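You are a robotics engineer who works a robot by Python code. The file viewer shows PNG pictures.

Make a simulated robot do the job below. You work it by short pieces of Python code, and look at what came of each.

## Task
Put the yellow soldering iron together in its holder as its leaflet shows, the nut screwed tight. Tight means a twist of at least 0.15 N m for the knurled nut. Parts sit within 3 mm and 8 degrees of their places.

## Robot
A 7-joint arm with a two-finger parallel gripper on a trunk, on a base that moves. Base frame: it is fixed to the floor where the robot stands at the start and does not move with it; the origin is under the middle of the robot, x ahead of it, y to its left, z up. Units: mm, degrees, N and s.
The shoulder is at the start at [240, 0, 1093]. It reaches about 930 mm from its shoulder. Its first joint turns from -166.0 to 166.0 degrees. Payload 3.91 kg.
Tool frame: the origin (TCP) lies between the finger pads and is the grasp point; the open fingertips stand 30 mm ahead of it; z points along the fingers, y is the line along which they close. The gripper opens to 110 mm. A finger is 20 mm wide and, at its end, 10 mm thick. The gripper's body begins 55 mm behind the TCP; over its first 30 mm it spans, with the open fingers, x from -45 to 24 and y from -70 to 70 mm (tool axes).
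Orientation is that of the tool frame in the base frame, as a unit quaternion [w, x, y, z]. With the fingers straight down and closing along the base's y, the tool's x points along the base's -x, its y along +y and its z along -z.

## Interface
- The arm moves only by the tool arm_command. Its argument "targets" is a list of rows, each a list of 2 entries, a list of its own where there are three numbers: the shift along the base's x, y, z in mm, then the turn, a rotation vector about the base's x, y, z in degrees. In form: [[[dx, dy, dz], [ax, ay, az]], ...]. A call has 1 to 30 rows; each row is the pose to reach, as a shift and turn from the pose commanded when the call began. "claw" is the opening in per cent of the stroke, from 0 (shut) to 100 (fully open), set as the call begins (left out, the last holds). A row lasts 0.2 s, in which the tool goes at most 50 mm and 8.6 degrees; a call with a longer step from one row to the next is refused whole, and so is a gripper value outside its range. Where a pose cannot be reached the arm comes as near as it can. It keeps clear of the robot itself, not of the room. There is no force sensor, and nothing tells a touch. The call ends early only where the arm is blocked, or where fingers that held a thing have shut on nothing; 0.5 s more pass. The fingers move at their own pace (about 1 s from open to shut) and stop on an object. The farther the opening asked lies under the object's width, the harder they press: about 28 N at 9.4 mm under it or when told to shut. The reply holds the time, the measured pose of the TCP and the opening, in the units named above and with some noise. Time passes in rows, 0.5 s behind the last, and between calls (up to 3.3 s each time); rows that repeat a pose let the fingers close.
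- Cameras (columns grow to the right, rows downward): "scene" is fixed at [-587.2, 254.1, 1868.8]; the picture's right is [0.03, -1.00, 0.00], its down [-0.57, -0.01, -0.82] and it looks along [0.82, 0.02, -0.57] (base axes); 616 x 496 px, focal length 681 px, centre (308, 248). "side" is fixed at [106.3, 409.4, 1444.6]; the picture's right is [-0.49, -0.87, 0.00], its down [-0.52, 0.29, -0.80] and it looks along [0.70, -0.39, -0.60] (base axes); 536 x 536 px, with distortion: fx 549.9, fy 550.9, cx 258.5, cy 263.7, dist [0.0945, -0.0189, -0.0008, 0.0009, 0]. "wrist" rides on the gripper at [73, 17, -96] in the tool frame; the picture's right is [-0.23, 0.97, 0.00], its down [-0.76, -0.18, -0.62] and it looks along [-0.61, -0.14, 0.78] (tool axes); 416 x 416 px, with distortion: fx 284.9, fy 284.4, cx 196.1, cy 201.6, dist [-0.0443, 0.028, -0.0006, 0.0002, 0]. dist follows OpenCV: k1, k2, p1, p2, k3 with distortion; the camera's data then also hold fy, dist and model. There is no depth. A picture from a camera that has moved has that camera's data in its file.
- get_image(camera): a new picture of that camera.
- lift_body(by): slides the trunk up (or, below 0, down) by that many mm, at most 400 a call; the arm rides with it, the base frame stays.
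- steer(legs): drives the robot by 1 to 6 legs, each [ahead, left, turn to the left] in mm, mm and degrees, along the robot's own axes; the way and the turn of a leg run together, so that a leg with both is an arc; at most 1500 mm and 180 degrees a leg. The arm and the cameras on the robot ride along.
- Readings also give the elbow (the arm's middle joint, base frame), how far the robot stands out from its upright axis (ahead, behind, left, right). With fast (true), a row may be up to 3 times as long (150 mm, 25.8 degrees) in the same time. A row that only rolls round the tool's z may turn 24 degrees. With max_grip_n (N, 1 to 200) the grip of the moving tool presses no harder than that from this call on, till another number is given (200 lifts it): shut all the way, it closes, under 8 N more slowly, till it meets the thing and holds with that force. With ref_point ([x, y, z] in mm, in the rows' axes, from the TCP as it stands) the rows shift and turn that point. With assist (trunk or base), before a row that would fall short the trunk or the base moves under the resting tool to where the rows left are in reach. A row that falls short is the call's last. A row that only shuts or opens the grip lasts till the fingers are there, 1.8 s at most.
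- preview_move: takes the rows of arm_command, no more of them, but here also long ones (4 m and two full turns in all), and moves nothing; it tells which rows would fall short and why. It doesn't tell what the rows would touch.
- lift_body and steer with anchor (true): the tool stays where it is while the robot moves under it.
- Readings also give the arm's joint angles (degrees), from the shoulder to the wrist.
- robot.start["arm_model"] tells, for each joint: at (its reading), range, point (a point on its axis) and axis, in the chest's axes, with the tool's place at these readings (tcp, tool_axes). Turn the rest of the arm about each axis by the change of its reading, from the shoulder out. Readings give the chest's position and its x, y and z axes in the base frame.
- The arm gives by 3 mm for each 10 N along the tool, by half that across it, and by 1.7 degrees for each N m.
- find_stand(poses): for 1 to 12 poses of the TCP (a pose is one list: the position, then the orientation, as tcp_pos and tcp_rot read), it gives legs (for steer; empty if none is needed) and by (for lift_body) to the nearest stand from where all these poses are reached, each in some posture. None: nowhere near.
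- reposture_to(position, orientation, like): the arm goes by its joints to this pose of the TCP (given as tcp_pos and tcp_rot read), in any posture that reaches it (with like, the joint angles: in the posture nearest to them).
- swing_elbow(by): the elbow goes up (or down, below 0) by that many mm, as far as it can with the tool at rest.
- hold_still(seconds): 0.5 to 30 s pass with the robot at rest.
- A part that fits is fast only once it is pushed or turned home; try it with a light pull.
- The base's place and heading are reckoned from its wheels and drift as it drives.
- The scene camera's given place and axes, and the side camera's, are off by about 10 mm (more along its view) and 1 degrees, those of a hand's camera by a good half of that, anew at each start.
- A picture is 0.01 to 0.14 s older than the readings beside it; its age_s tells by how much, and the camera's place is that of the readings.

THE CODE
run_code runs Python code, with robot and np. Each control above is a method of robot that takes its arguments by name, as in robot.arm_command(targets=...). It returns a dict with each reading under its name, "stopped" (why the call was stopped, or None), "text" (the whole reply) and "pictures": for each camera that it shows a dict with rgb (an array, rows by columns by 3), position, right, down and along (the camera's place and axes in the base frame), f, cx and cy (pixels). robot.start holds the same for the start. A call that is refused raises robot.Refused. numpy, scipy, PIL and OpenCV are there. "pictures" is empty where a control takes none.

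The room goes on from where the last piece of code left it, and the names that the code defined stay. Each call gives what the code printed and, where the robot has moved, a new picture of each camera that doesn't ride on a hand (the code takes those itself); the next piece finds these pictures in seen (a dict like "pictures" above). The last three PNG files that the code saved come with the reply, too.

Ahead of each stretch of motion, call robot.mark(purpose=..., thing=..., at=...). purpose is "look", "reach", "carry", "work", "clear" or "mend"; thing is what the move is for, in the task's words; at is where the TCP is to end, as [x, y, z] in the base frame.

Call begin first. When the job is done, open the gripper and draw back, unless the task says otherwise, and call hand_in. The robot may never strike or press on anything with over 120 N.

Request:
begin()

```text
The code runs in /workdir/runs/start0.
time_s: 0.0
tcp_pos: [516.2, -129.5, 1118.6]
tcp_rot: [0.0, 0.0, 1.0, -0.001]
grip_width: 110.0
joint angles: [87.1, 96.7, -51.7, 127.3, -59.2, 114.8, -130.6]
elbow: [286.1, -352.2, 1156.9]
trunk travel left (down, up): [-608.0, 74.0]
robot x, y, heading: [-0.7, -1.7, -0.2]
stands out: [568.0, 340.0, 340.0, 422.0]
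chest position: [139.6, -0.3, 1093.1]
chest axes: [[1.0, 0.0, 0.0], [0.0, 1.0, 0.0], [0.0, 0.0, 1.0]]
at 0 s; pictures: scene, side
```

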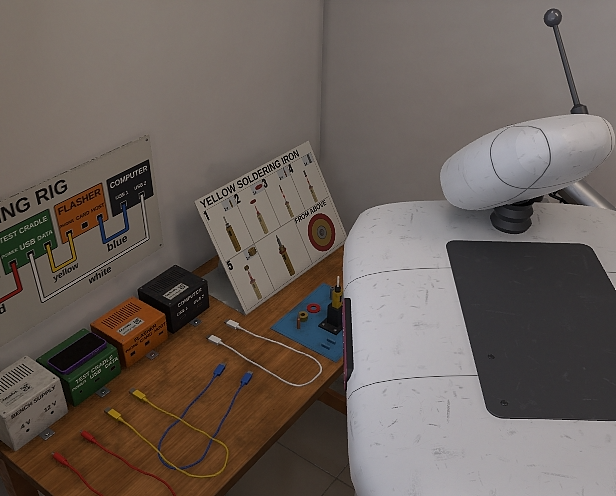

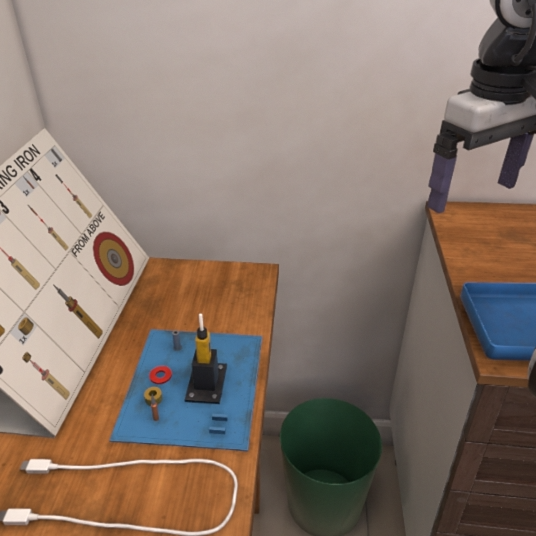

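```python
from PIL import Image
import cv2, json
print(robot.start.keys())
print({k:v for k,v in robot.start.items() if k not in ('pictures',)})
P=robot.start['pictures']
for k in P: print(k,{a:b for a,b in P[k].items() if a!='rgb'})
def crop(img,box,s,name):
    im=Image.fromarray(np.asarray(img).astype(np.uint8)).crop(box)
    im=im.resize((int(im.width*s),int(im.height*s)),Image.BICUBIC); im.save(name)
crop(P['scene']['rgb'],(180,130,360,370),5,'a.png')
crop(P['side']['rgb'],(0,120,280,460),3.5,'b.png')
w=robot.get_image(camera='wrist')
print(w.keys()); 
W=w['pictures']['wrist']; print({a:b for a,b in W.items() if a!='rgb'})
crop(W['rgb'],(0,0,416,416),2,'c.png')
```

```text
dict_keys(['stopped', 'text', 'time_s', 'tcp_pos', 'tcp_rot', 'grip_width', 'joint angles', 'elbow', 'trunk travel left (down, up)', 'robot x, y, heading', 'stands out', 'chest position', 'chest axes', 'pictures', 'arm_model'])
{'stopped': None, 'text': 'time_s: 0.0\ntcp_pos: [516.2, -129.5, 1118.6]\ntcp_rot: [0.0, 0.0, 1.0, -0.001]\ngrip_width: 110.0\njoint angles: [87.1, 96.7, -51.7, 127.3, -59.2, 114.8, -130.6]\nelbow: [286.1, -352.2, 1156.9]\ntrunk travel left (down, up): [-608.0, 74.0]\nrobot x, y, heading: [-0.7, -1.7, -0.2]\nstands out: [568.0, 340.0, 340.0, 422.0]\nchest position: [139.6, -0.3, 1093.1]\nchest axes: [[1.0, 0.0, 0.0], [0.0, 1.0, 0.0], [0.0, 0.0, 1.0]]', 'time_s': 0.0, 'tcp_pos': [516.2, -129.5, 1118.6], 'tcp_rot': [0.0, 0.0, 1.0, -0.001], 'grip_width': 110.0, 'joint angles': [87.1, 96.7, -51.7, 127.3, -59.2, 114.8, -130.6], 'elbow': [286.1, -352.2, 1156.9], 'trunk travel left (down, up)': [-608.0, 74.0], 'robot x, y, heading': [-0.7, -1.7, -0.2], 'stands out': [568.0, 340.0, 340.0, 422.0], 'chest position': [139.6, -0.3, 1093.1], 'chest axes': [[1.0, 0.0, 0.0], [0.0, 1.0, 0.0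], [0.0, 0.0, 1.0]], 'arm_model': {'at': [87.11, 96.68, -51.71, 127.25, -59.18, 114.8, -130.59], 'range': [[-164.0, 164.0], [-66.0, 124.0], [-147.0, 147.0], [2.0, 147.0], [-164.0, 164.0], [-115.0, 115.0], [-172.0, 172.0]], 'point': [[100.0, 0.0, 100.0], [100.0, 0.0, 0.0], [105.4, -107.1, 12.6], [145.6, -353.2, 63.6], [231.7, -299.2, 128.3], [376.3, -130.5, 231.0], [376.3, -130.5, 161.0]], 'axis': [[0.0, 0.0, -1.0], [-0.9987, -0.0505, 0.0], [0.0501, -0.9919, 0.1164], [-0.6234, 0.0599, 0.7796], [0.5907, 0.6893, 0.4194], [-0.7593, 0.6507, 0.0], [0.0, 0.0, -1.0]], 'slides': [False, False, False, False, False, False, False], 'tcp': [376.3, -130.5, 26.0], 'tool_axes': [[-1.0, 0.0001, 0.0], [0.0001, 1.0, 0.0], [0.0, 0.0, -1.0]]}}
scene {'position': array([-587.2,  254.1, 1868.8]), 'right': array([ 0.0258, -0.9997,  0.    ]), 'down': array([-0.568 , -0.0147, -0.8229]), 'along': array([ 0.8226,  0.0212, -0.5682]), 'f': 681.4, 'cx': 308.0, 'cy': 248.0, 'age_s': 0.1}
wrist {'position': array([ 442.5, -113.2, 1214.3]), 'right': array([ 0.2273,  0.9738, -0.001 ]), 'down': array([ 0.7622, -0.1773,  0.6226]), 'along': array([ 0.6061, -0.1422, -0.7825]), 'f': 284.9, 'cx': 196.1, 'cy': 201.6, 'fy': 284.4, 'dist': array([-0.0443,  0.028 , -0.0006,  0.0002,  0.    ]), 'model': 'radial', 'age_s': 0.095}
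side {'position': array([ 106.3,  409.4, 1444.6]), 'right': array([-0.4881, -0.8728,  0.    ]), 'down': array([-0.5226,  0.2923, -0.8009]), 'along': array([ 0.699 , -0.3909, -0.5988]), 'f': 549.9, 'cx': 258.5, 'cy': 263.7, 'fy': 550.9, 'dist': array([ 0.0945, -0.0189, -0.0008,  0.0009,  0.    ]), 'model': 'radial', 'age_s': 0.068}
dict_keys(['stopped', 'text', 'taken', 'pictures'])
{'position': array([ 442.5, -113.2, 1214.3]), 'right': array([ 0.2273,  0.9738, -0.001 ]), 'down': array([ 0.7622, -0.1773,  0.6226]), 'along': array([ 0.6061, -0.1422, -0.7825]), 'f': 284.9, 'cx': 196.1, 'cy': 201.6, 'fy': 284.4, 'dist': array([-0.0443,  0.028 , -0.0006,  0.0002,  0.    ]), 'model': 'radial', 'age_s': 0.095}
at 0 s; pictures: a.png, b.png, c.png
```

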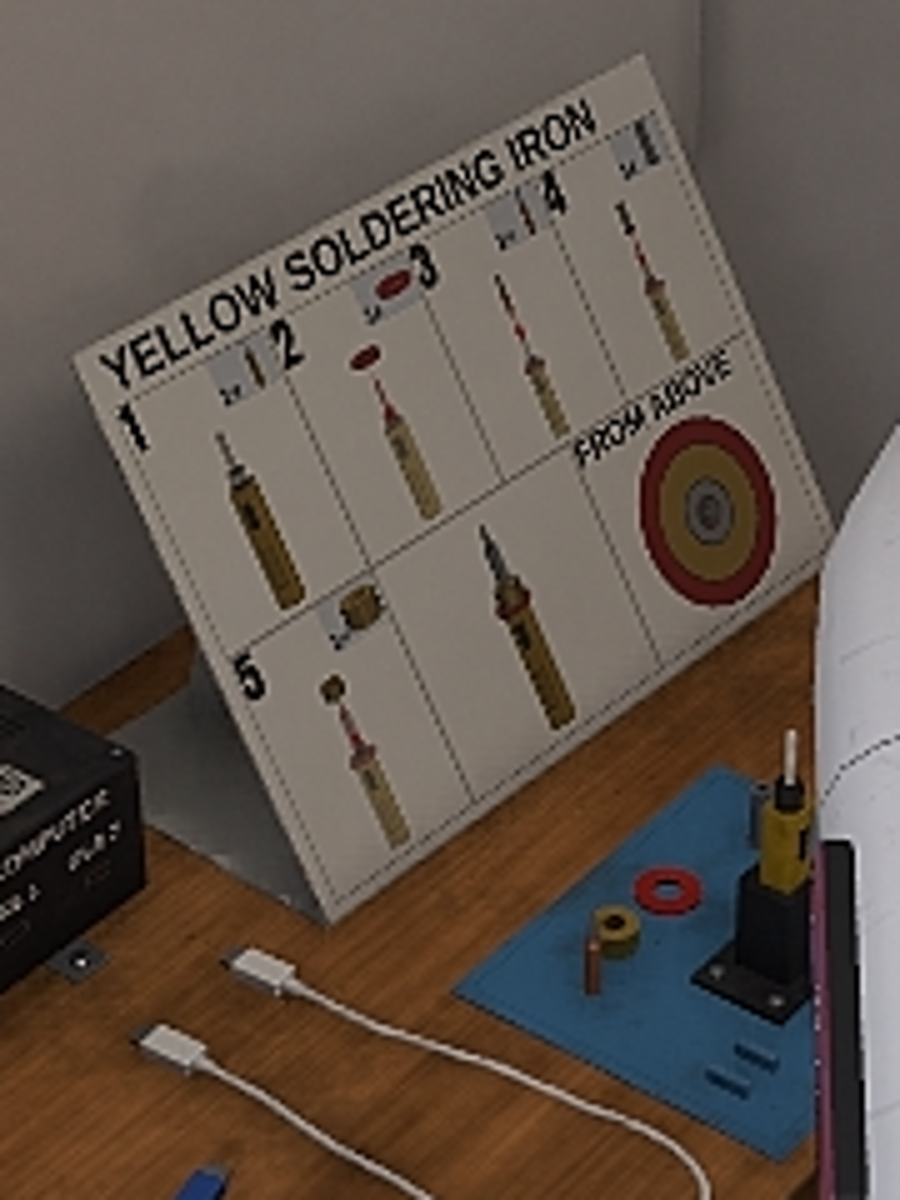

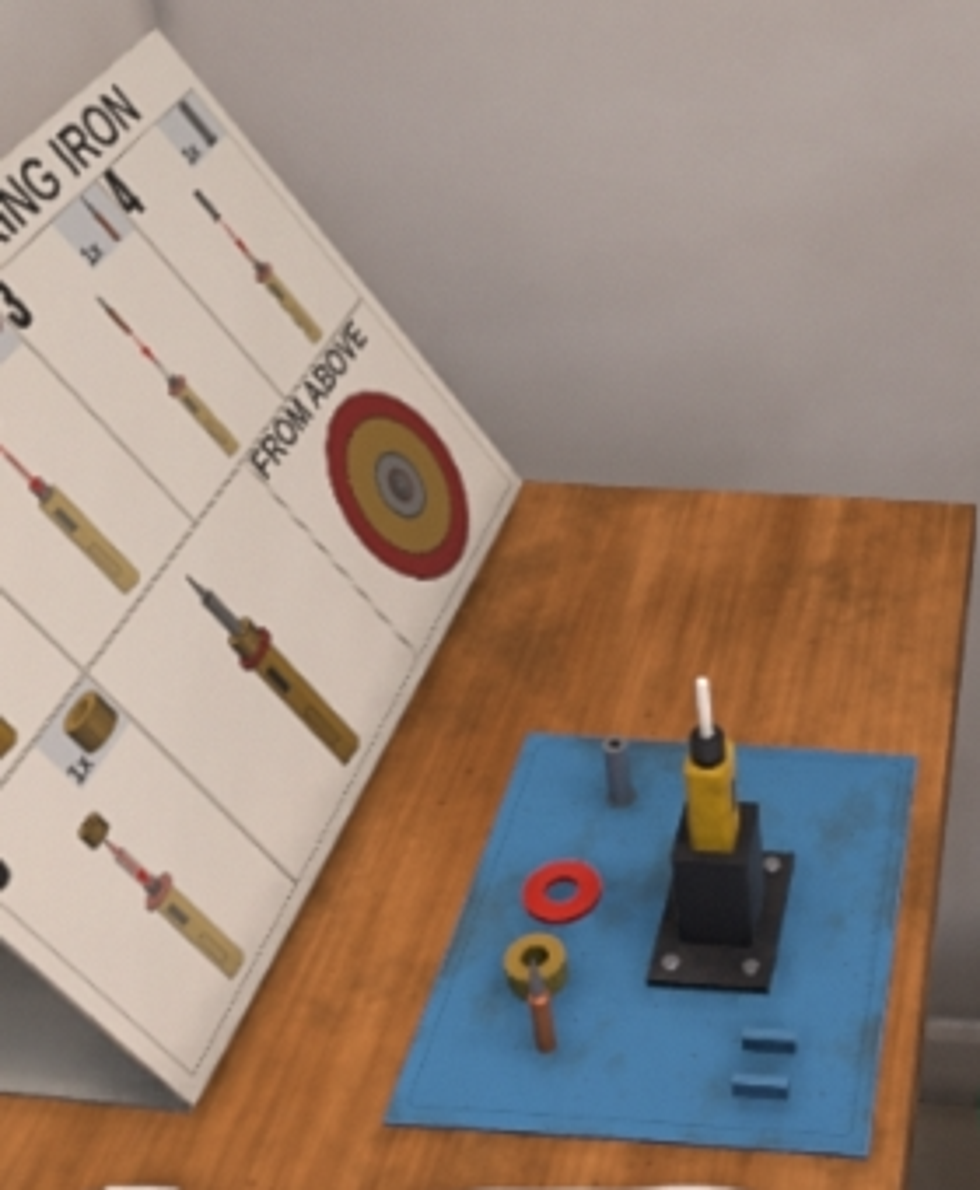

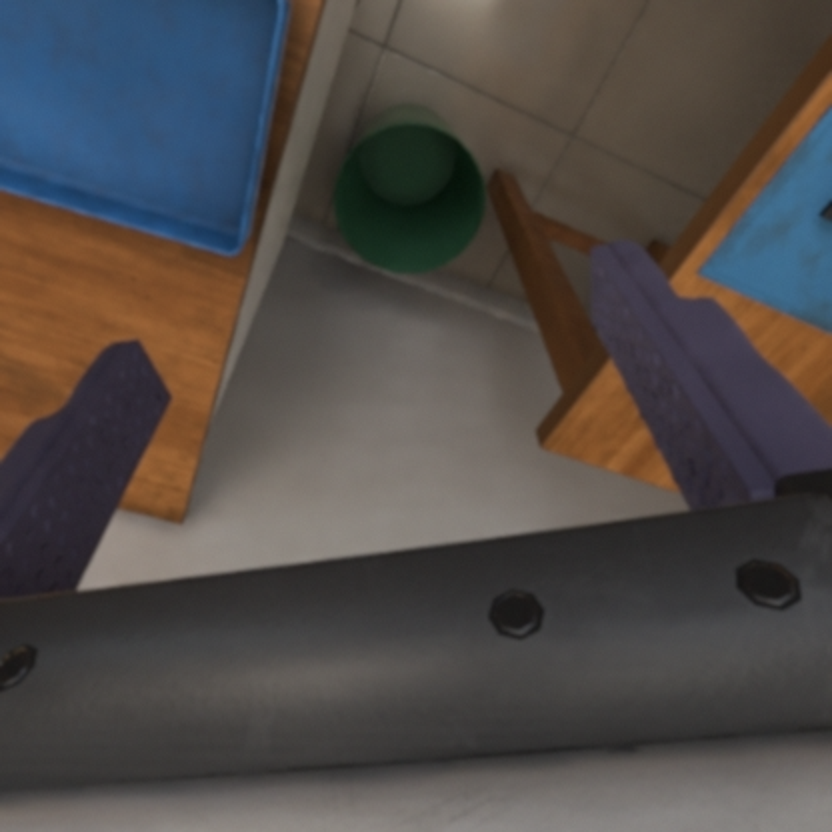

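```python
def avg(cam,n=8):
    ims=[];
    for i in range(n):
        p=robot.get_image(camera=cam)['pictures'][cam]; ims.append(p['rgb'].astype(float))
    p=dict(p); p['rgb']=np.mean(ims,0); return p
S0=avg('side'); C0=avg('scene')
from PIL import ImageDraw
def zoom(p,box,s,name,step=10,gain=1.0,marks=None):
    img=p['rgb'] if isinstance(p,dict) else p
    im=Image.fromarray(np.clip(np.asarray(img)*gain,0,255).astype(np.uint8)).crop(box)
    im=im.resize((int(im.width*s),int(im.height*s)),Image.BICUBIC)
    d=ImageDraw.Draw(im)
    for x in range((box[0]//step+1)*step,box[2],step):
        X=(x-box[0]+.5)*s; d.line([(X,0),(X,8)],fill=(255,255,0)); d.text((X+2,8),str(x),fill=(255,255,0))
    for y in range((box[1]//step+1)*step,box[3],step):
        Y=(y-box[1]+.5)*s; d.line([(0,Y),(8,Y)],fill=(255,255,0)); d.text((10,Y-5),str(y),fill=(255,255,0))
    if marks is not None:
        for m in marks:
            m=np.atleast_2d(m); q=[((u-box[0]+.5)*s,(v-box[1]+.5)*s) for u,v in m]
            if len(q)==1:
                X,Y=q[0]; d.line([(X-5,Y),(X+5,Y)],fill=(0,255,0)); d.line([(X,Y-5),(X,Y+5)],fill=(0,255,0))
            else: d.line(q,fill=(0,255,0))
    im.save(name)
zoom(S0,(130,300,250,440),8,'a.png')
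zoom(C0,(265,265,355,370),10,'b.png',gain=1.6)
```

```text
at 0 s; pictures: a.png, b.png
```

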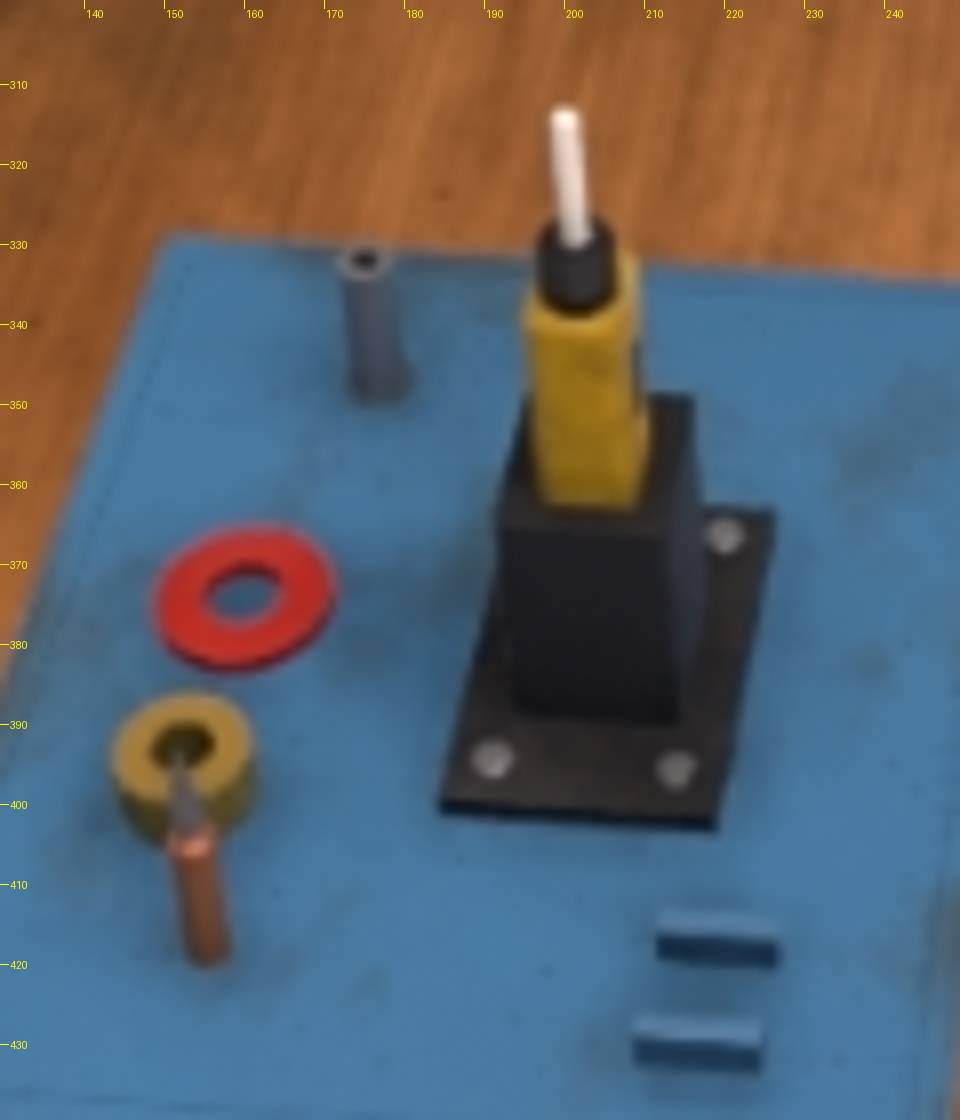

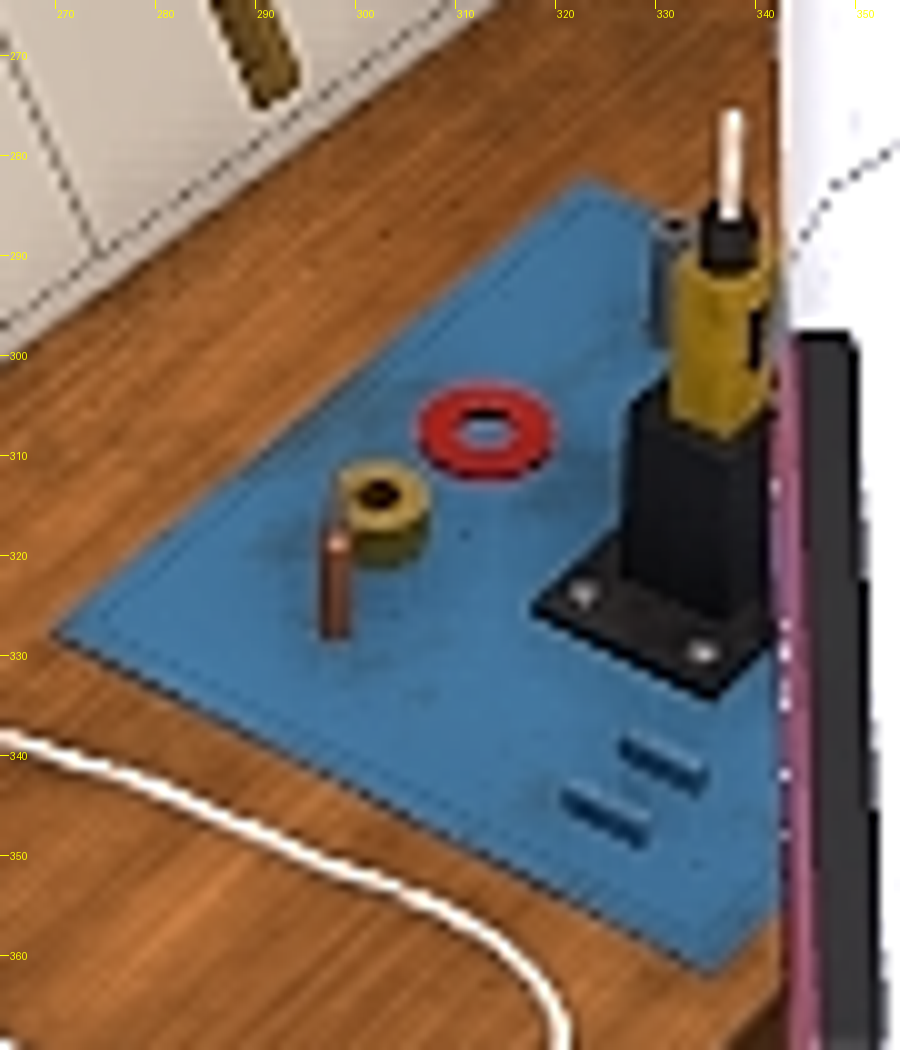

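```python
from scipy.spatial.transform import Rotation as Rot
from scipy.optimize import least_squares
np.set_printoptions(precision=2,suppress=True,linewidth=150)
def Kof(p): return np.array([[p['f'],0,p['cx']],[0,p.get('fy',p['f']),p['cy']],[0,0,1.]])
def Rof(p):
    M=np.array([p['right'],p['down'],p['along']],float).T
    u,s,vt=np.linalg.svd(M); return u@vt
def Dof(p): return np.array(p.get('dist',np.zeros(5)),float)
def ray(p,uv):
    q=cv2.undistortPoints(np.array([[uv]],float),Kof(p),Dof(p))[0,0]
    d=Rof(p)@np.array([q[0],q[1],1]); return np.array(p['position'],float),d/np.linalg.norm(d)
def proj(p,X):
    X=np.atleast_2d(np.array(X,float)); c=(X-p['position'])@Rof(p)
    x=c[:,0]/c[:,2]; y=c[:,1]/c[:,2]; k1,k2,p1,p2,k3=Dof(p); r2=x*x+y*y
    g=1+k1*r2+k2*r2**2+k3*r2**3
    xd=x*g+2*p1*x*y+p2*(r2+2*x*x); yd=y*g+p1*(r2+2*y*y)+2*p2*x*y
    K=Kof(p); return np.stack([K[0,0]*xd+K[0,2],K[1,1]*yd+K[1,2]],1)
def tri(obs):
    A=np.zeros((3,3));b=np.zeros(3)
    for p,uv in obs:
        o,d=ray(p,uv); M=np.eye(3)-np.outer(d,d); A+=M; b+=M@o
    X=np.linalg.solve(A,b); return X,[proj(p,X)[0]-uv for p,uv in obs]
def onz(p,uv,z):
    o,d=ray(p,uv); return o+d*(z-o[2])/d[2]
def zs(X,Y): return (130+X/8-.5,300+Y/8-.5)
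def zc(X,Y): return (265+X/10-.5,265+Y/10-.5)
pts={'rodtop':(zs(565,116),zc(733,115)),'ring':(zs(244,594),zc(486,429)),'nut':(zs(183,744),zc(380,494)),'sleevetop':(zs(365,260),zc(674,226)),
'tipbase':(zs(209,950),zc(335,632)),'matNL':((110.7,440.6),zc(52,634)),'matFL':(zs(169,235),zc(584,176)),'screwL':(zs(493,759),zc(583,594)),'screwR':(zs(677,769),zc(703,652)),'matNR':((247.5,450),zc(712,975))}
for k,(a,b) in pts.items():
    X,e=tri([(S0,a),(C0,b)]); print(k,X,e)
for k,a,b in [('leafBL',(55,436),(246,314.5)),('leafBR',(149,257),(346.5,238)),('leafTR',(44.5,128),(308.5,140.5))]:
    print(k,tri([(S0,a),(C0,b)]))
```

```text
rodtop [595.13 220.31 978.57] [array([ 0.08, -0.67]), array([-0.17,  0.35])]
ring [630.33 273.38 861.78] [array([-0.13,  0.37]), array([ 0.14, -0.18])]
nut [595.65 296.35 871.41] [array([-0.31,  0.75]), array([ 0.31, -0.33])]
sleevetop [672.2  231.09 887.98] [array([ 0.11, -0.55]), array([-0.17,  0.3 ])]
tipbase [566.02 304.96 856.55] [array([-0.62,  1.29]), array([ 0.56, -0.52])]
matNL [555.02 366.22 864.87] [array([-1.45,  2.2 ]), array([ 1.07, -0.75])]
matFL [722.95 252.46 862.82] [array([ 0.17, -0.84]), array([-0.27,  0.46])]
screwL [577.62 250.02 858.64] [array([-0.33,  0.94]), array([ 0.37, -0.43])]
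screwR [563.3  222.97 854.82] [array([-0.34,  1.06]), array([ 0.41, -0.5 ])]
matNR [474.55 220.4  842.84] [array([-0.81,  2.11]), array([ 0.88, -0.87])]
leafBL (array([589.24, 422.22, 872.87]), [array([-1.49,  1.74]), array([ 0.94, -0.52])])
leafBR (array([889.3 , 193.05, 876.08]), [array([-0.2 , -3.05]), array([-0.51,  2.  ])])
leafTR (array([1061.61,  292.22, 1069.18]), [array([-3.24, -3.67]), array([1.16, 2.52])])
at 0 s; pictures: none, as the robot has not moved
```

```python
W0=avg('wrist')
zoom(W0,(240,20,416,260),4.5,'a.png',gain=1.5)
zoom(S0,(90,240,300,470),4.5,'b.png')
print(tri([(S0,(279,264)),(W0,(268.3,216))]))
print(tri([(S0,(262,336.3)),(W0,(348.8,135.8))]))
print(tri([(S0,(426,202)),(W0,(91,260))]))
zoom(S0,(400,0,536,230),4.5,'c.png',marks=[proj(S0,[516.2,-129.5+s*60,1118.6-30]) for s in (1,-1)])
```

```text
(array([851.83, -56.84, 782.7 ]), [array([1.03, 1.81]), array([0.73, 1.92])])
(array([688.82,  78.69, 794.29]), [array([-0.92, -1.27]), array([-0.68, -1.48])])
(array([ 873.48, -455.38,  801.42]), [array([0.31, 0.41]), array([0.2 , 0.48])])
at 0 s; pictures: a.png, b.png, c.png
```

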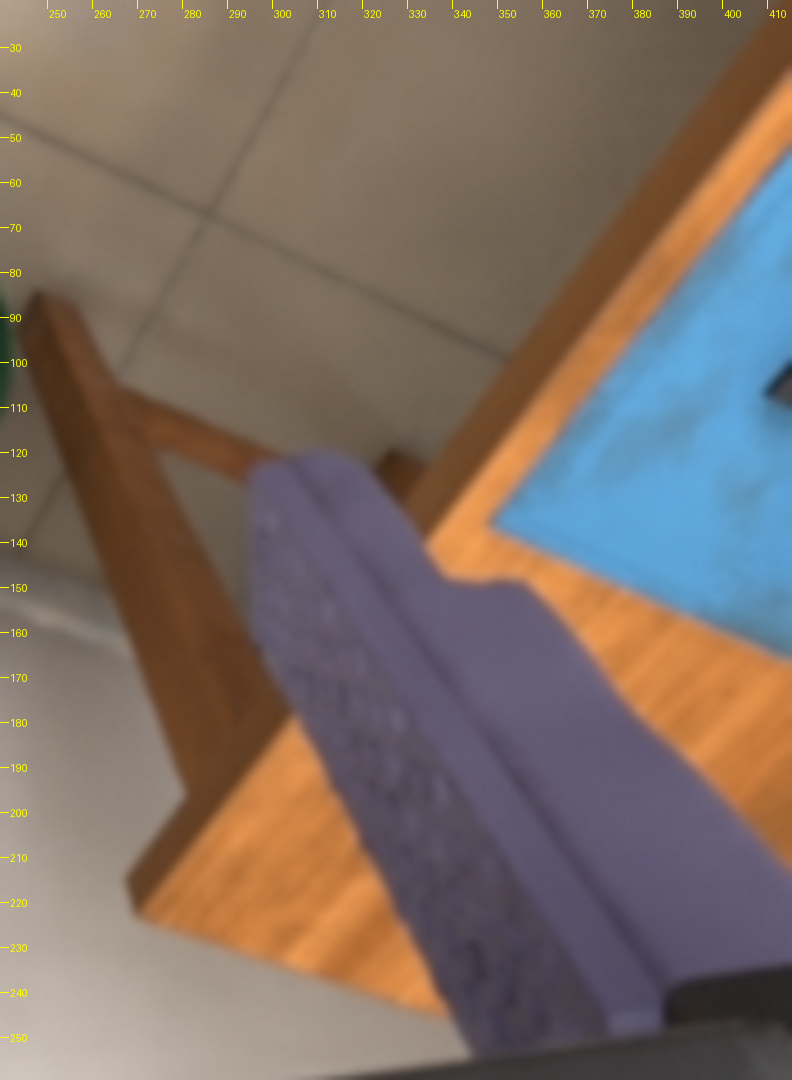

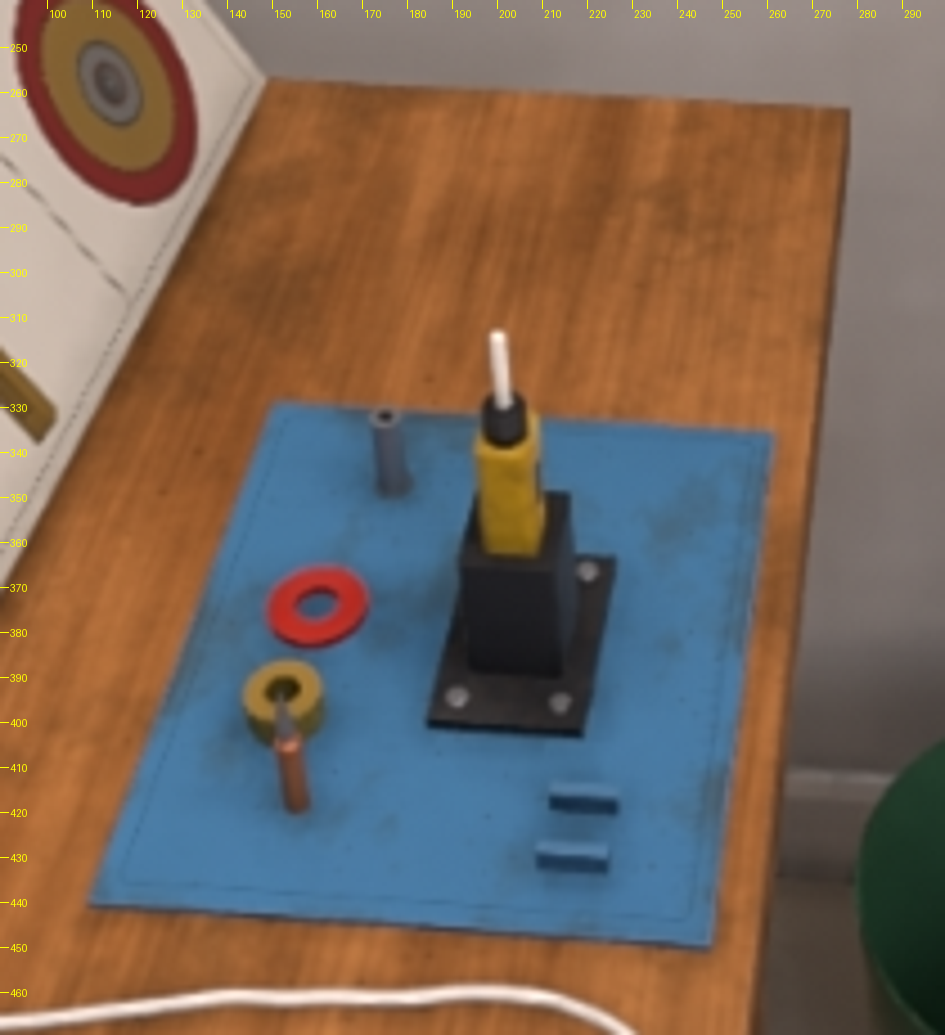

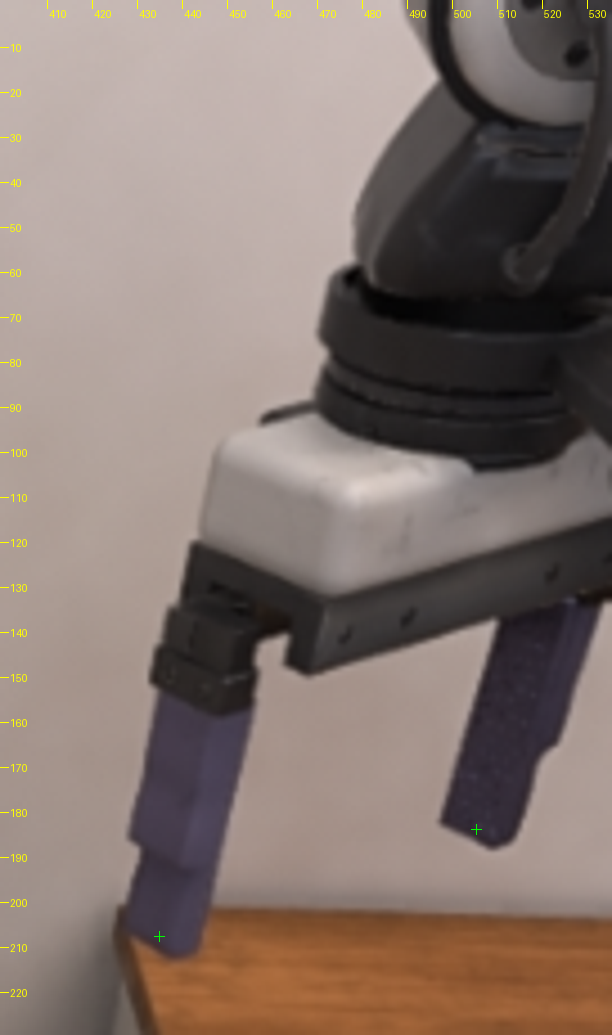

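```python
print(tri([(S0,(278.3,263.7)),(W0,(270,222.5))]))
for k,z in [('ring',801),('nut',811),('sleevetop',832),('tipbase',797),('matNL',797),('matFL',797),('matNR',797),('screwL',802),('screwR',802),('rodtop',930)]:
    print(k,onz(S0,pts[k][0],z))
print('screwFR',onz(S0,zs(724,535),802))
print('leaf',onz(S0,(55,436),796),onz(S0,(149,257),796))
H=cv2.getPerspectiveTransform(np.float32([(194,200.5),(308,140.5),(346.5,238),(246,314.5)]),np.float32([(0,0),(1300,0),(1300,950),(0,950)]))
Image.fromarray(np.clip(cv2.warpPerspective(C0['rgb'],H,(1300,950),flags=cv2.INTER_CUBIC)*1.7,0,255).astype(np.uint8)).save('a.png')
zoom(S0,(0,135,110,410),4.5,'b.png')
def Ryaw(a):
    a=np.radians(a); x=np.array([np.cos(a),np.sin(a),0]); z=np.array([0,0,-1.]); return np.array([x,np.cross(z,x),z]).T
def q2R(q): return Rot.from_quat([q[1],q[2],q[3],q[0]]).as_matrix()
cmd={'p':np.array([516.2,-129.8,1118.8]),'yaw':180.0}
def rows_of(wps): return [[list(map(float,np.array(p)-cmd['p'])),[0,0,float(y-cmd['yaw'])]] for p,y in wps]
r=robot.preview_move(targets=rows_of([((560,170,1050),170),((630,270,1000),115),((685,260,980),60),((685,260,830),60),((650,200,990),60),((650,200,930),0),((650,200,930),-90)]))
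print(r['text'])
```

```text
(array([859.98, -56.54, 785.01]), [array([-0.47, -0.91]), array([-0.32, -0.95])])
ring [685.59 258.76 801.  ]
nut [648.31 283.56 811.  ]
sleevetop [728.02 213.78 832.  ]
tipbase [614.21 292.85 797.  ]
matNL [609.95 358.48 797.  ]
matFL [790.91 235.68 797.  ]
matNR [504.89 203.54 797.  ]
screwL [624.53 233.5  802.  ]
screwR [605.75 204.99 802.  ]
rodtop [644.86 201.26 930.  ]
screwFR [652.96 172.45 802.  ]
leaf [655.99 421.6  796.  ] [989.52 165.86 796.  ]
every row is in reach
at 0 s; pictures: scene, side, a.png, b.png
```

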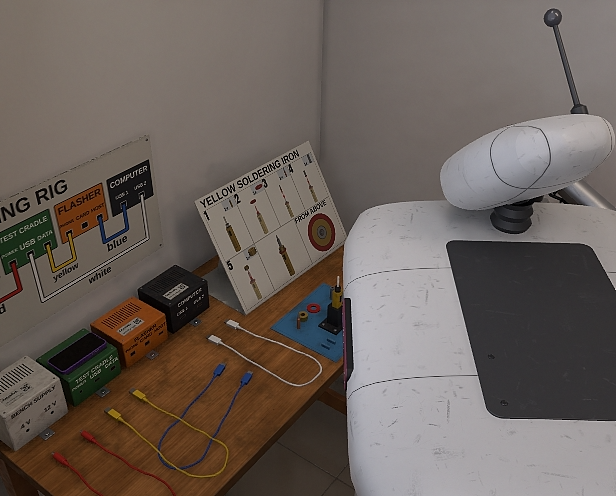

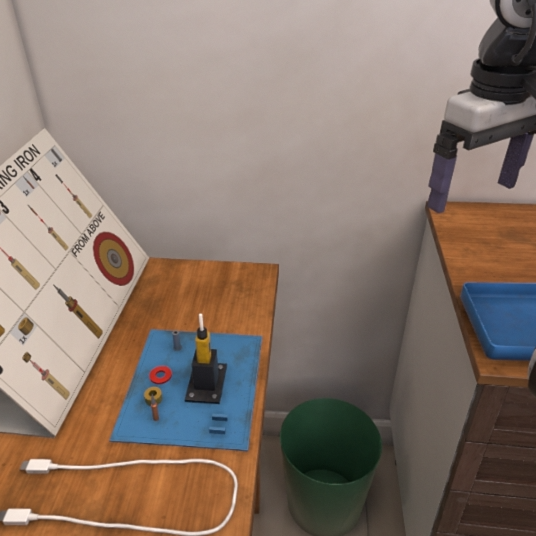

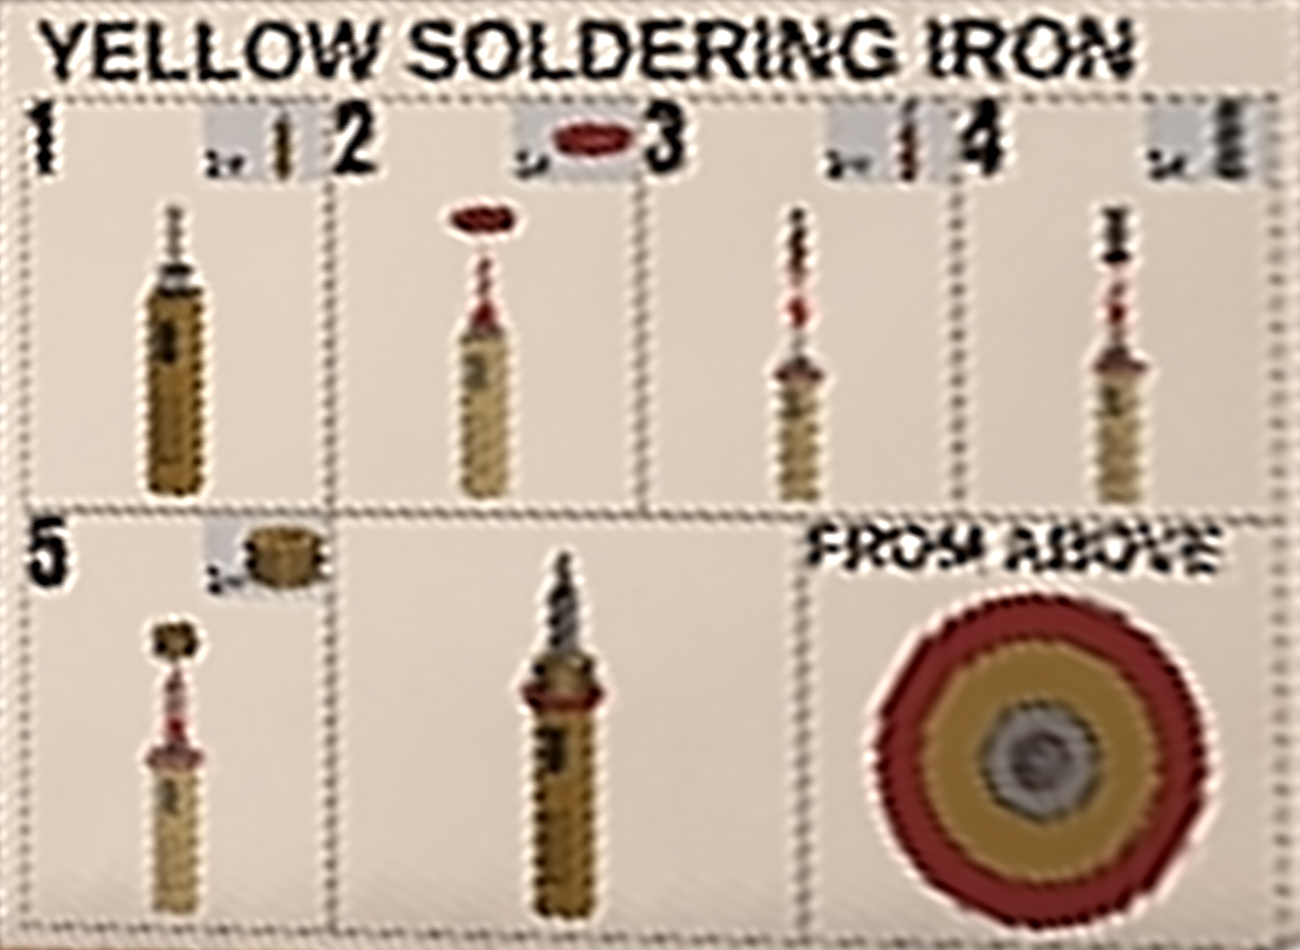

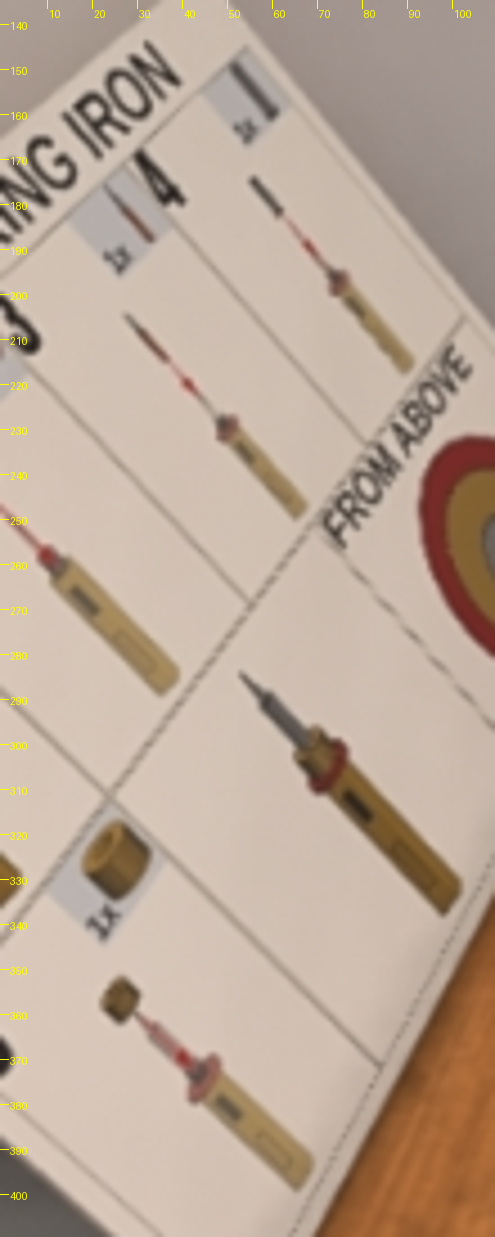

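```python
R0=q2R(robot.start['tcp_rot']); 
tc_nom=np.array([73.,17,-96]); Rc_nom=R0.T@Rof(W0)
print(R0.T@(W0['position']-robot.start['tcp_pos']),Rc_nom)
def camat(p,R,tc=None,Rc=None):
    tc=tc_nom if tc is None else tc; Rc=Rc_nom if Rc is None else Rc
    M=R@Rc; c={k:W0[k] for k in ('f','fy','cx','cy','dist')}
    c.update(position=np.array(p)+R@tc,right=M[:,0],down=M[:,1],along=M[:,2]); return c
rough={'ring':(686,259,801),'nut':(648,284,811),'sleeve':(728,214,832),'tip':(614,293,797),'rod':(645,201,930)}
for p,y in [((570,170,1050),170),((585,220,1030),160),((610,260,1020),135),((640,275,1000),110),((680,270,980),85),((686,259,900),80),((686,259,830),80)]:
    c=camat(p,Ryaw(y)); print(p,y,{k:proj(c,v)[0].round() for k,v in rough.items()})
r=robot.get_image(camera='wrist'); print(r['text'],r['taken'])
```

```text
[ 73.7   16.11 -95.73] [[-0.23 -0.76 -0.61]
 [ 0.97 -0.18 -0.14]
 [-0.   -0.62  0.78]]
(570, 170, 1050) 170 {'ring': array([296., 123.]), 'nut': array([313.,  90.]), 'sleeve': array([274., 174.]), 'tip': array([312.,  55.]), 'rod': array([262., 166.])}
(585, 220, 1030) 160 {'ring': array([269., 123.]), 'nut': array([278.,  87.]), 'sleeve': array([255., 179.]), 'tip': array([269.,  50.]), 'rod': array([216., 183.])}
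(610, 260, 1020) 135 {'ring': array([253., 108.]), 'nut': array([240.,  72.]), 'sleeve': array([261., 168.]), 'tip': array([217.,  41.]), 'rod': array([194., 198.])}
(640, 275, 1000) 110 {'ring': array([238.,  96.]), 'nut': array([205.,  68.]), 'sleeve': array([272., 154.]), 'tip': array([171.,  50.]), 'rod': array([191., 219.])}
(680, 270, 980) 85 {'ring': array([206.,  90.]), 'nut': array([157.,  80.]), 'sleeve': array([264., 133.]), 'tip': array([121.,  78.]), 'rod': array([180., 239.])}
(686, 259, 900) 80 {'ring': array([196., 112.]), 'nut': array([128., 107.]), 'sleeve': array([280., 166.]), 'tip': array([ 84., 107.]), 'rod': array([166., 345.])}
(686, 259, 830) 80 {'ring': array([196., 164.]), 'nut': array([100., 160.]), 'sleeve': array([313., 242.]), 'tip': array([ 42., 155.]), 'rod': array([147., 584.])}
taken
at 0 s; pictures: none, as the robot has not moved
```

```python
from scipy.interpolate import PchipInterpolator
last={}
def path_rows(wps,v=35,w=7.0,ease=True):
    # smooth path through waypoints (pos,yaw); v mm/row, w deg/row peak
    Q=np.array([list(cmd['p'])+[cmd['yaw']]]+[list(p)+[y] for p,y in wps],float)
    d=np.diff(Q,axis=0); seg=np.maximum(np.maximum(np.linalg.norm(d[:,:3],axis=1)/v,np.abs(d[:,3])/w),1e-3)
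    t=np.r_[0,np.cumsum(seg)]; f=PchipInterpolator(t,Q)
    n=max(1,int(np.ceil(t[-1]))+(1 if ease and t[-1]>1 else 0))
    while True:
        wt=np.ones(n)
        if ease and n>=3: wt[0]=wt[-1]=.5
        s=np.cumsum(wt)/wt.sum()*t[-1]; X=f(s); dd=np.diff(np.vstack([Q[0],X]),axis=0)
        if np.linalg.norm(dd[:,:3],axis=1).max()<49 and np.abs(dd[:,3]).max()<max(8.5,w+.5): break
        n+=1
    return [(x[:3],x[3]) for x in X]
def send(rows,quiet=False,**kw):
    global last
    for i in range(0,len(rows),30):
        ch=rows[i:i+30]
        r=robot.arm_command(targets=rows_of(ch),**kw); last=r
        cmd['p']=np.array(ch[-1][0],float); cmd['yaw']=float(ch[-1][1])
        e=Rot.from_matrix(q2R(r['tcp_rot'])@Ryaw(cmd['yaw']).T).as_rotvec(degrees=True)
        if not quiet: print('t',r['time_s'],'cmd',cmd['p'],round(cmd['yaw'],1),'tcp',r['tcp_pos'],'err',np.array(r['tcp_pos'])-cmd['p'],'roterr',e,'grip',r['grip_width'],'q',r['joint angles'])
        if r['stopped']: print('STOPPED',r['text']); break
    return r
def go(wps,v=35,w=7.0,**kw): return send(path_rows(wps,v,w),**kw)
views={}
def snap(name,n=6,side=True):
    ps=[robot.get_image(camera='wrist')['pictures']['wrist'] for i in range(n)]
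    p=dict(ps[-1]); p['rgb']=np.mean([q['rgb'].astype(float) for q in ps],0)
    for k in ('position','right','down','along'): p[k]=np.mean([q[k] for q in ps],0)
    p['sd']=np.std([q['position'] for q in ps],0)
    p['tcp']=np.array(last['tcp_pos']); p['R']=q2R(last['tcp_rot']); p['cmd']=(cmd['p'].copy(),cmd['yaw']); p['grip']=last['grip_width']; p['q']=last['joint angles']
    if side: p['side']=avg('side',n)
    views[name]=p; return p
robot.mark(purpose='reach',thing='red ring',at=[686,259,830])
r=go([((570,170,1050),170)],v=42,claw=50)
print(r['text'],r['pictures'].keys())
p=snap('v1'); print(p['sd'],p['R'].T@(p['position']-p['tcp']))
zoom(p,(0,0,416,416),2.4,'a.png',step=20)
```

```text
t 2.4 cmd [ 570.  170. 1050.] 170.0 tcp [568.7, 170.1, 1051.7] err [-1.3  0.1  1.7] roterr [0.02 0.23 0.24] grip 54.9 q [39.0, 108.3, -72.4, 123.0, -64.9, 94.0, -82.5]
time_s: 2.4
tcp_pos: [568.7, 170.1, 1051.7]
tcp_rot: [-0.002, 0.085, 0.996, 0.0]
grip_width: 54.9
joint angles: [39.0, 108.3, -72.4, 123.0, -64.9, 94.0, -82.5]
elbow: [523.4, -186.1, 1216.4]
joints allow a turn about the tool's z of: [260.0, -90.0]
trunk travel left (down, up): [-608.0, 74.0]
robot x, y, heading: [-0.7, -1.7, -0.2]
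stands out: [622.0, 340.0, 340.0, 340.0]
chest position: [139.4, -0.4, 1093.2]
chest axes: [[1.0, 0.0, 0.0002], [0.0, 1.0, 0.0001], [-0.0002, -0.0001, 1.0]] dict_keys([])
[0. 0. 0.] [ 71.19  17.01 -95.42]
at 2 s; pictures: scene, side, a.png
```

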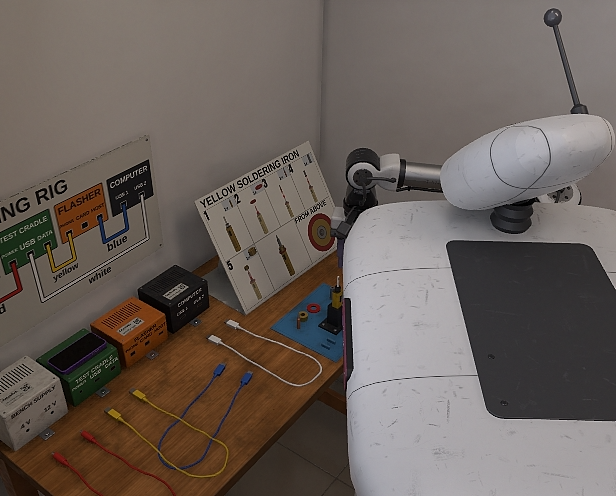

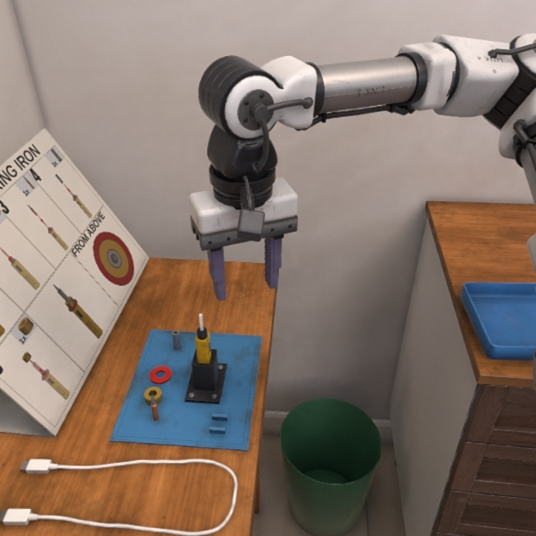

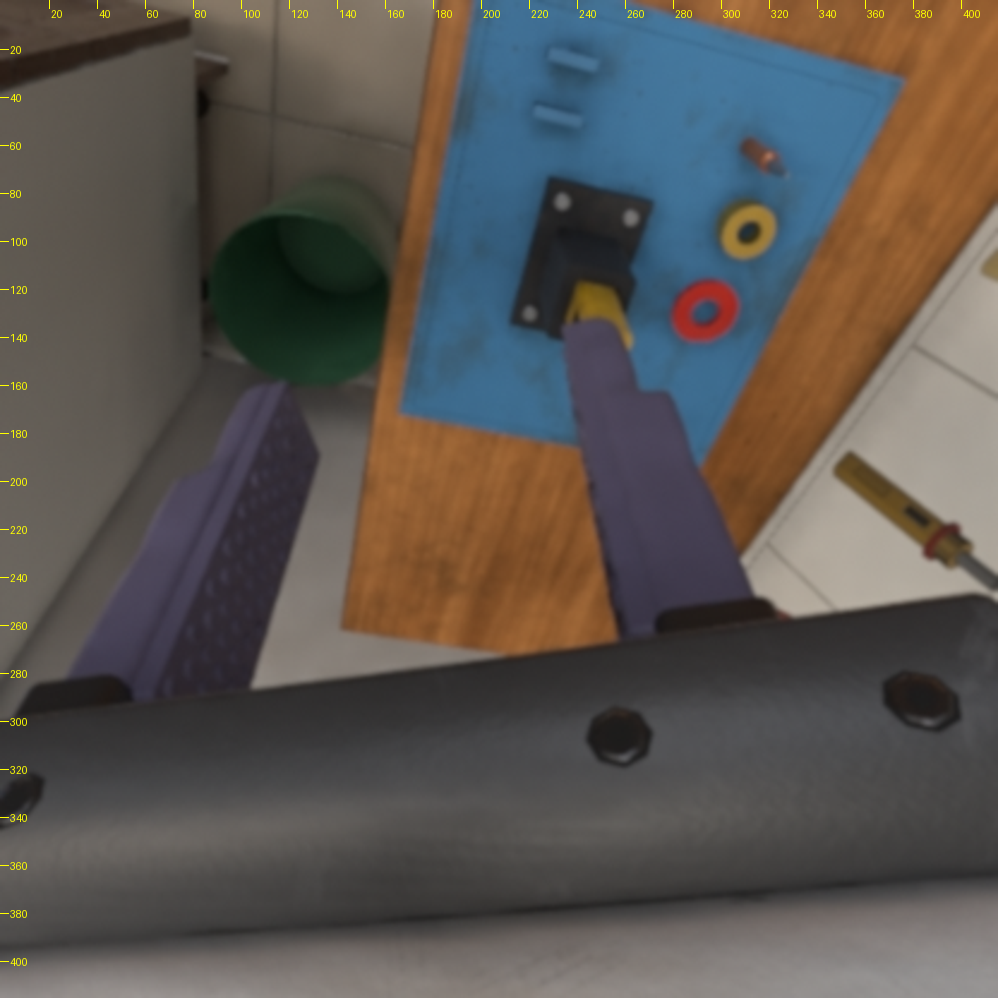

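```python
old=views['v1']
p=snap('v1')
for k in ('position','right','down','along'): print(k,np.round(old[k],4).tolist(),np.round(p[k],4).tolist())
def tool_from_cam(p):
    R=Rof(p)@Rc_nom.T; return p['position']-R@tc_nom,R
for q in (W0,old,p):
    t,R=tool_from_cam(q); print(t,Rot.from_matrix(R@Ryaw(170).T).as_rotvec(degrees=True))
g=lambda q:q['rgb'][0:130,180:380].mean(2).astype(np.float32)
print(cv2.phaseCorrelate(g(old),g(p)))
a=robot.get_image(camera='wrist')['pictures']['wrist'];b=robot.get_image(camera='wrist')['pictures']['wrist']
print(np.std(a['rgb'].astype(float)-b['rgb']),a['age_s'],b['age_s'])
```

```text
position [501.8, 198.9, 1147.4] [501.8, 198.9, 1147.4]
right [0.3885, 0.9214, -0.0025] [0.3885, 0.9214, -0.0025]
down [0.7231, -0.3032, 0.6206] [0.7231, -0.3032, 0.6206]
along [0.5711, -0.2428, -0.7841] [0.5711, -0.2428, -0.7841]
[ 515.5  -130.39 1118.33] [-0.11  0.01 10.  ]
[ 570.57  169.59 1051.24] [-0.13  0.19  0.28]
[ 570.57  169.59 1051.24] [-0.13  0.19  0.28]
((0.012296661867154057, 0.4790623017778586), 0.9866818231653284)
2.071475411513603 0.078 0.078
at 2 s; pictures: none, as the robot has not moved
```

```python
r=go([((615,250,1015),130)],v=40)
p=snap('v2'); print(tool_from_cam(p)[0])
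zoom(p,(0,0,416,300),2.6,'a.png',step=20)
r=go([((665,265,975),92)],v=40)
p=snap('v3'); print(tool_from_cam(p)[0])
zoom(p,(0,0,416,300),2.6,'b.png',step=20)
```

```text
t 4.2 cmd [ 615.  250. 1015.] 130.0 tcp [615.7, 252.5, 1015.3] err [0.7 2.5 0.3] roterr [-0.26 -0.01 -0.05] grip 54.9 q [24.2, 109.3, -83.9, 110.3, -69.9, 89.0, -43.0]
[ 615.78  250.42 1015.5 ]
t 6.2 cmd [665. 265. 975.] 92.0 tcp [665.7, 264.1, 975.3] err [ 0.7 -0.9  0.3] roterr [ 0.08 -0.08 -0.06] grip 54.9 q [20.2, 109.2, -92.8, 102.2, -71.8, 83.2, -11.5]
[664.55 264.46 974.62]
at 6 s; pictures: scene, side, a.png, b.png
```

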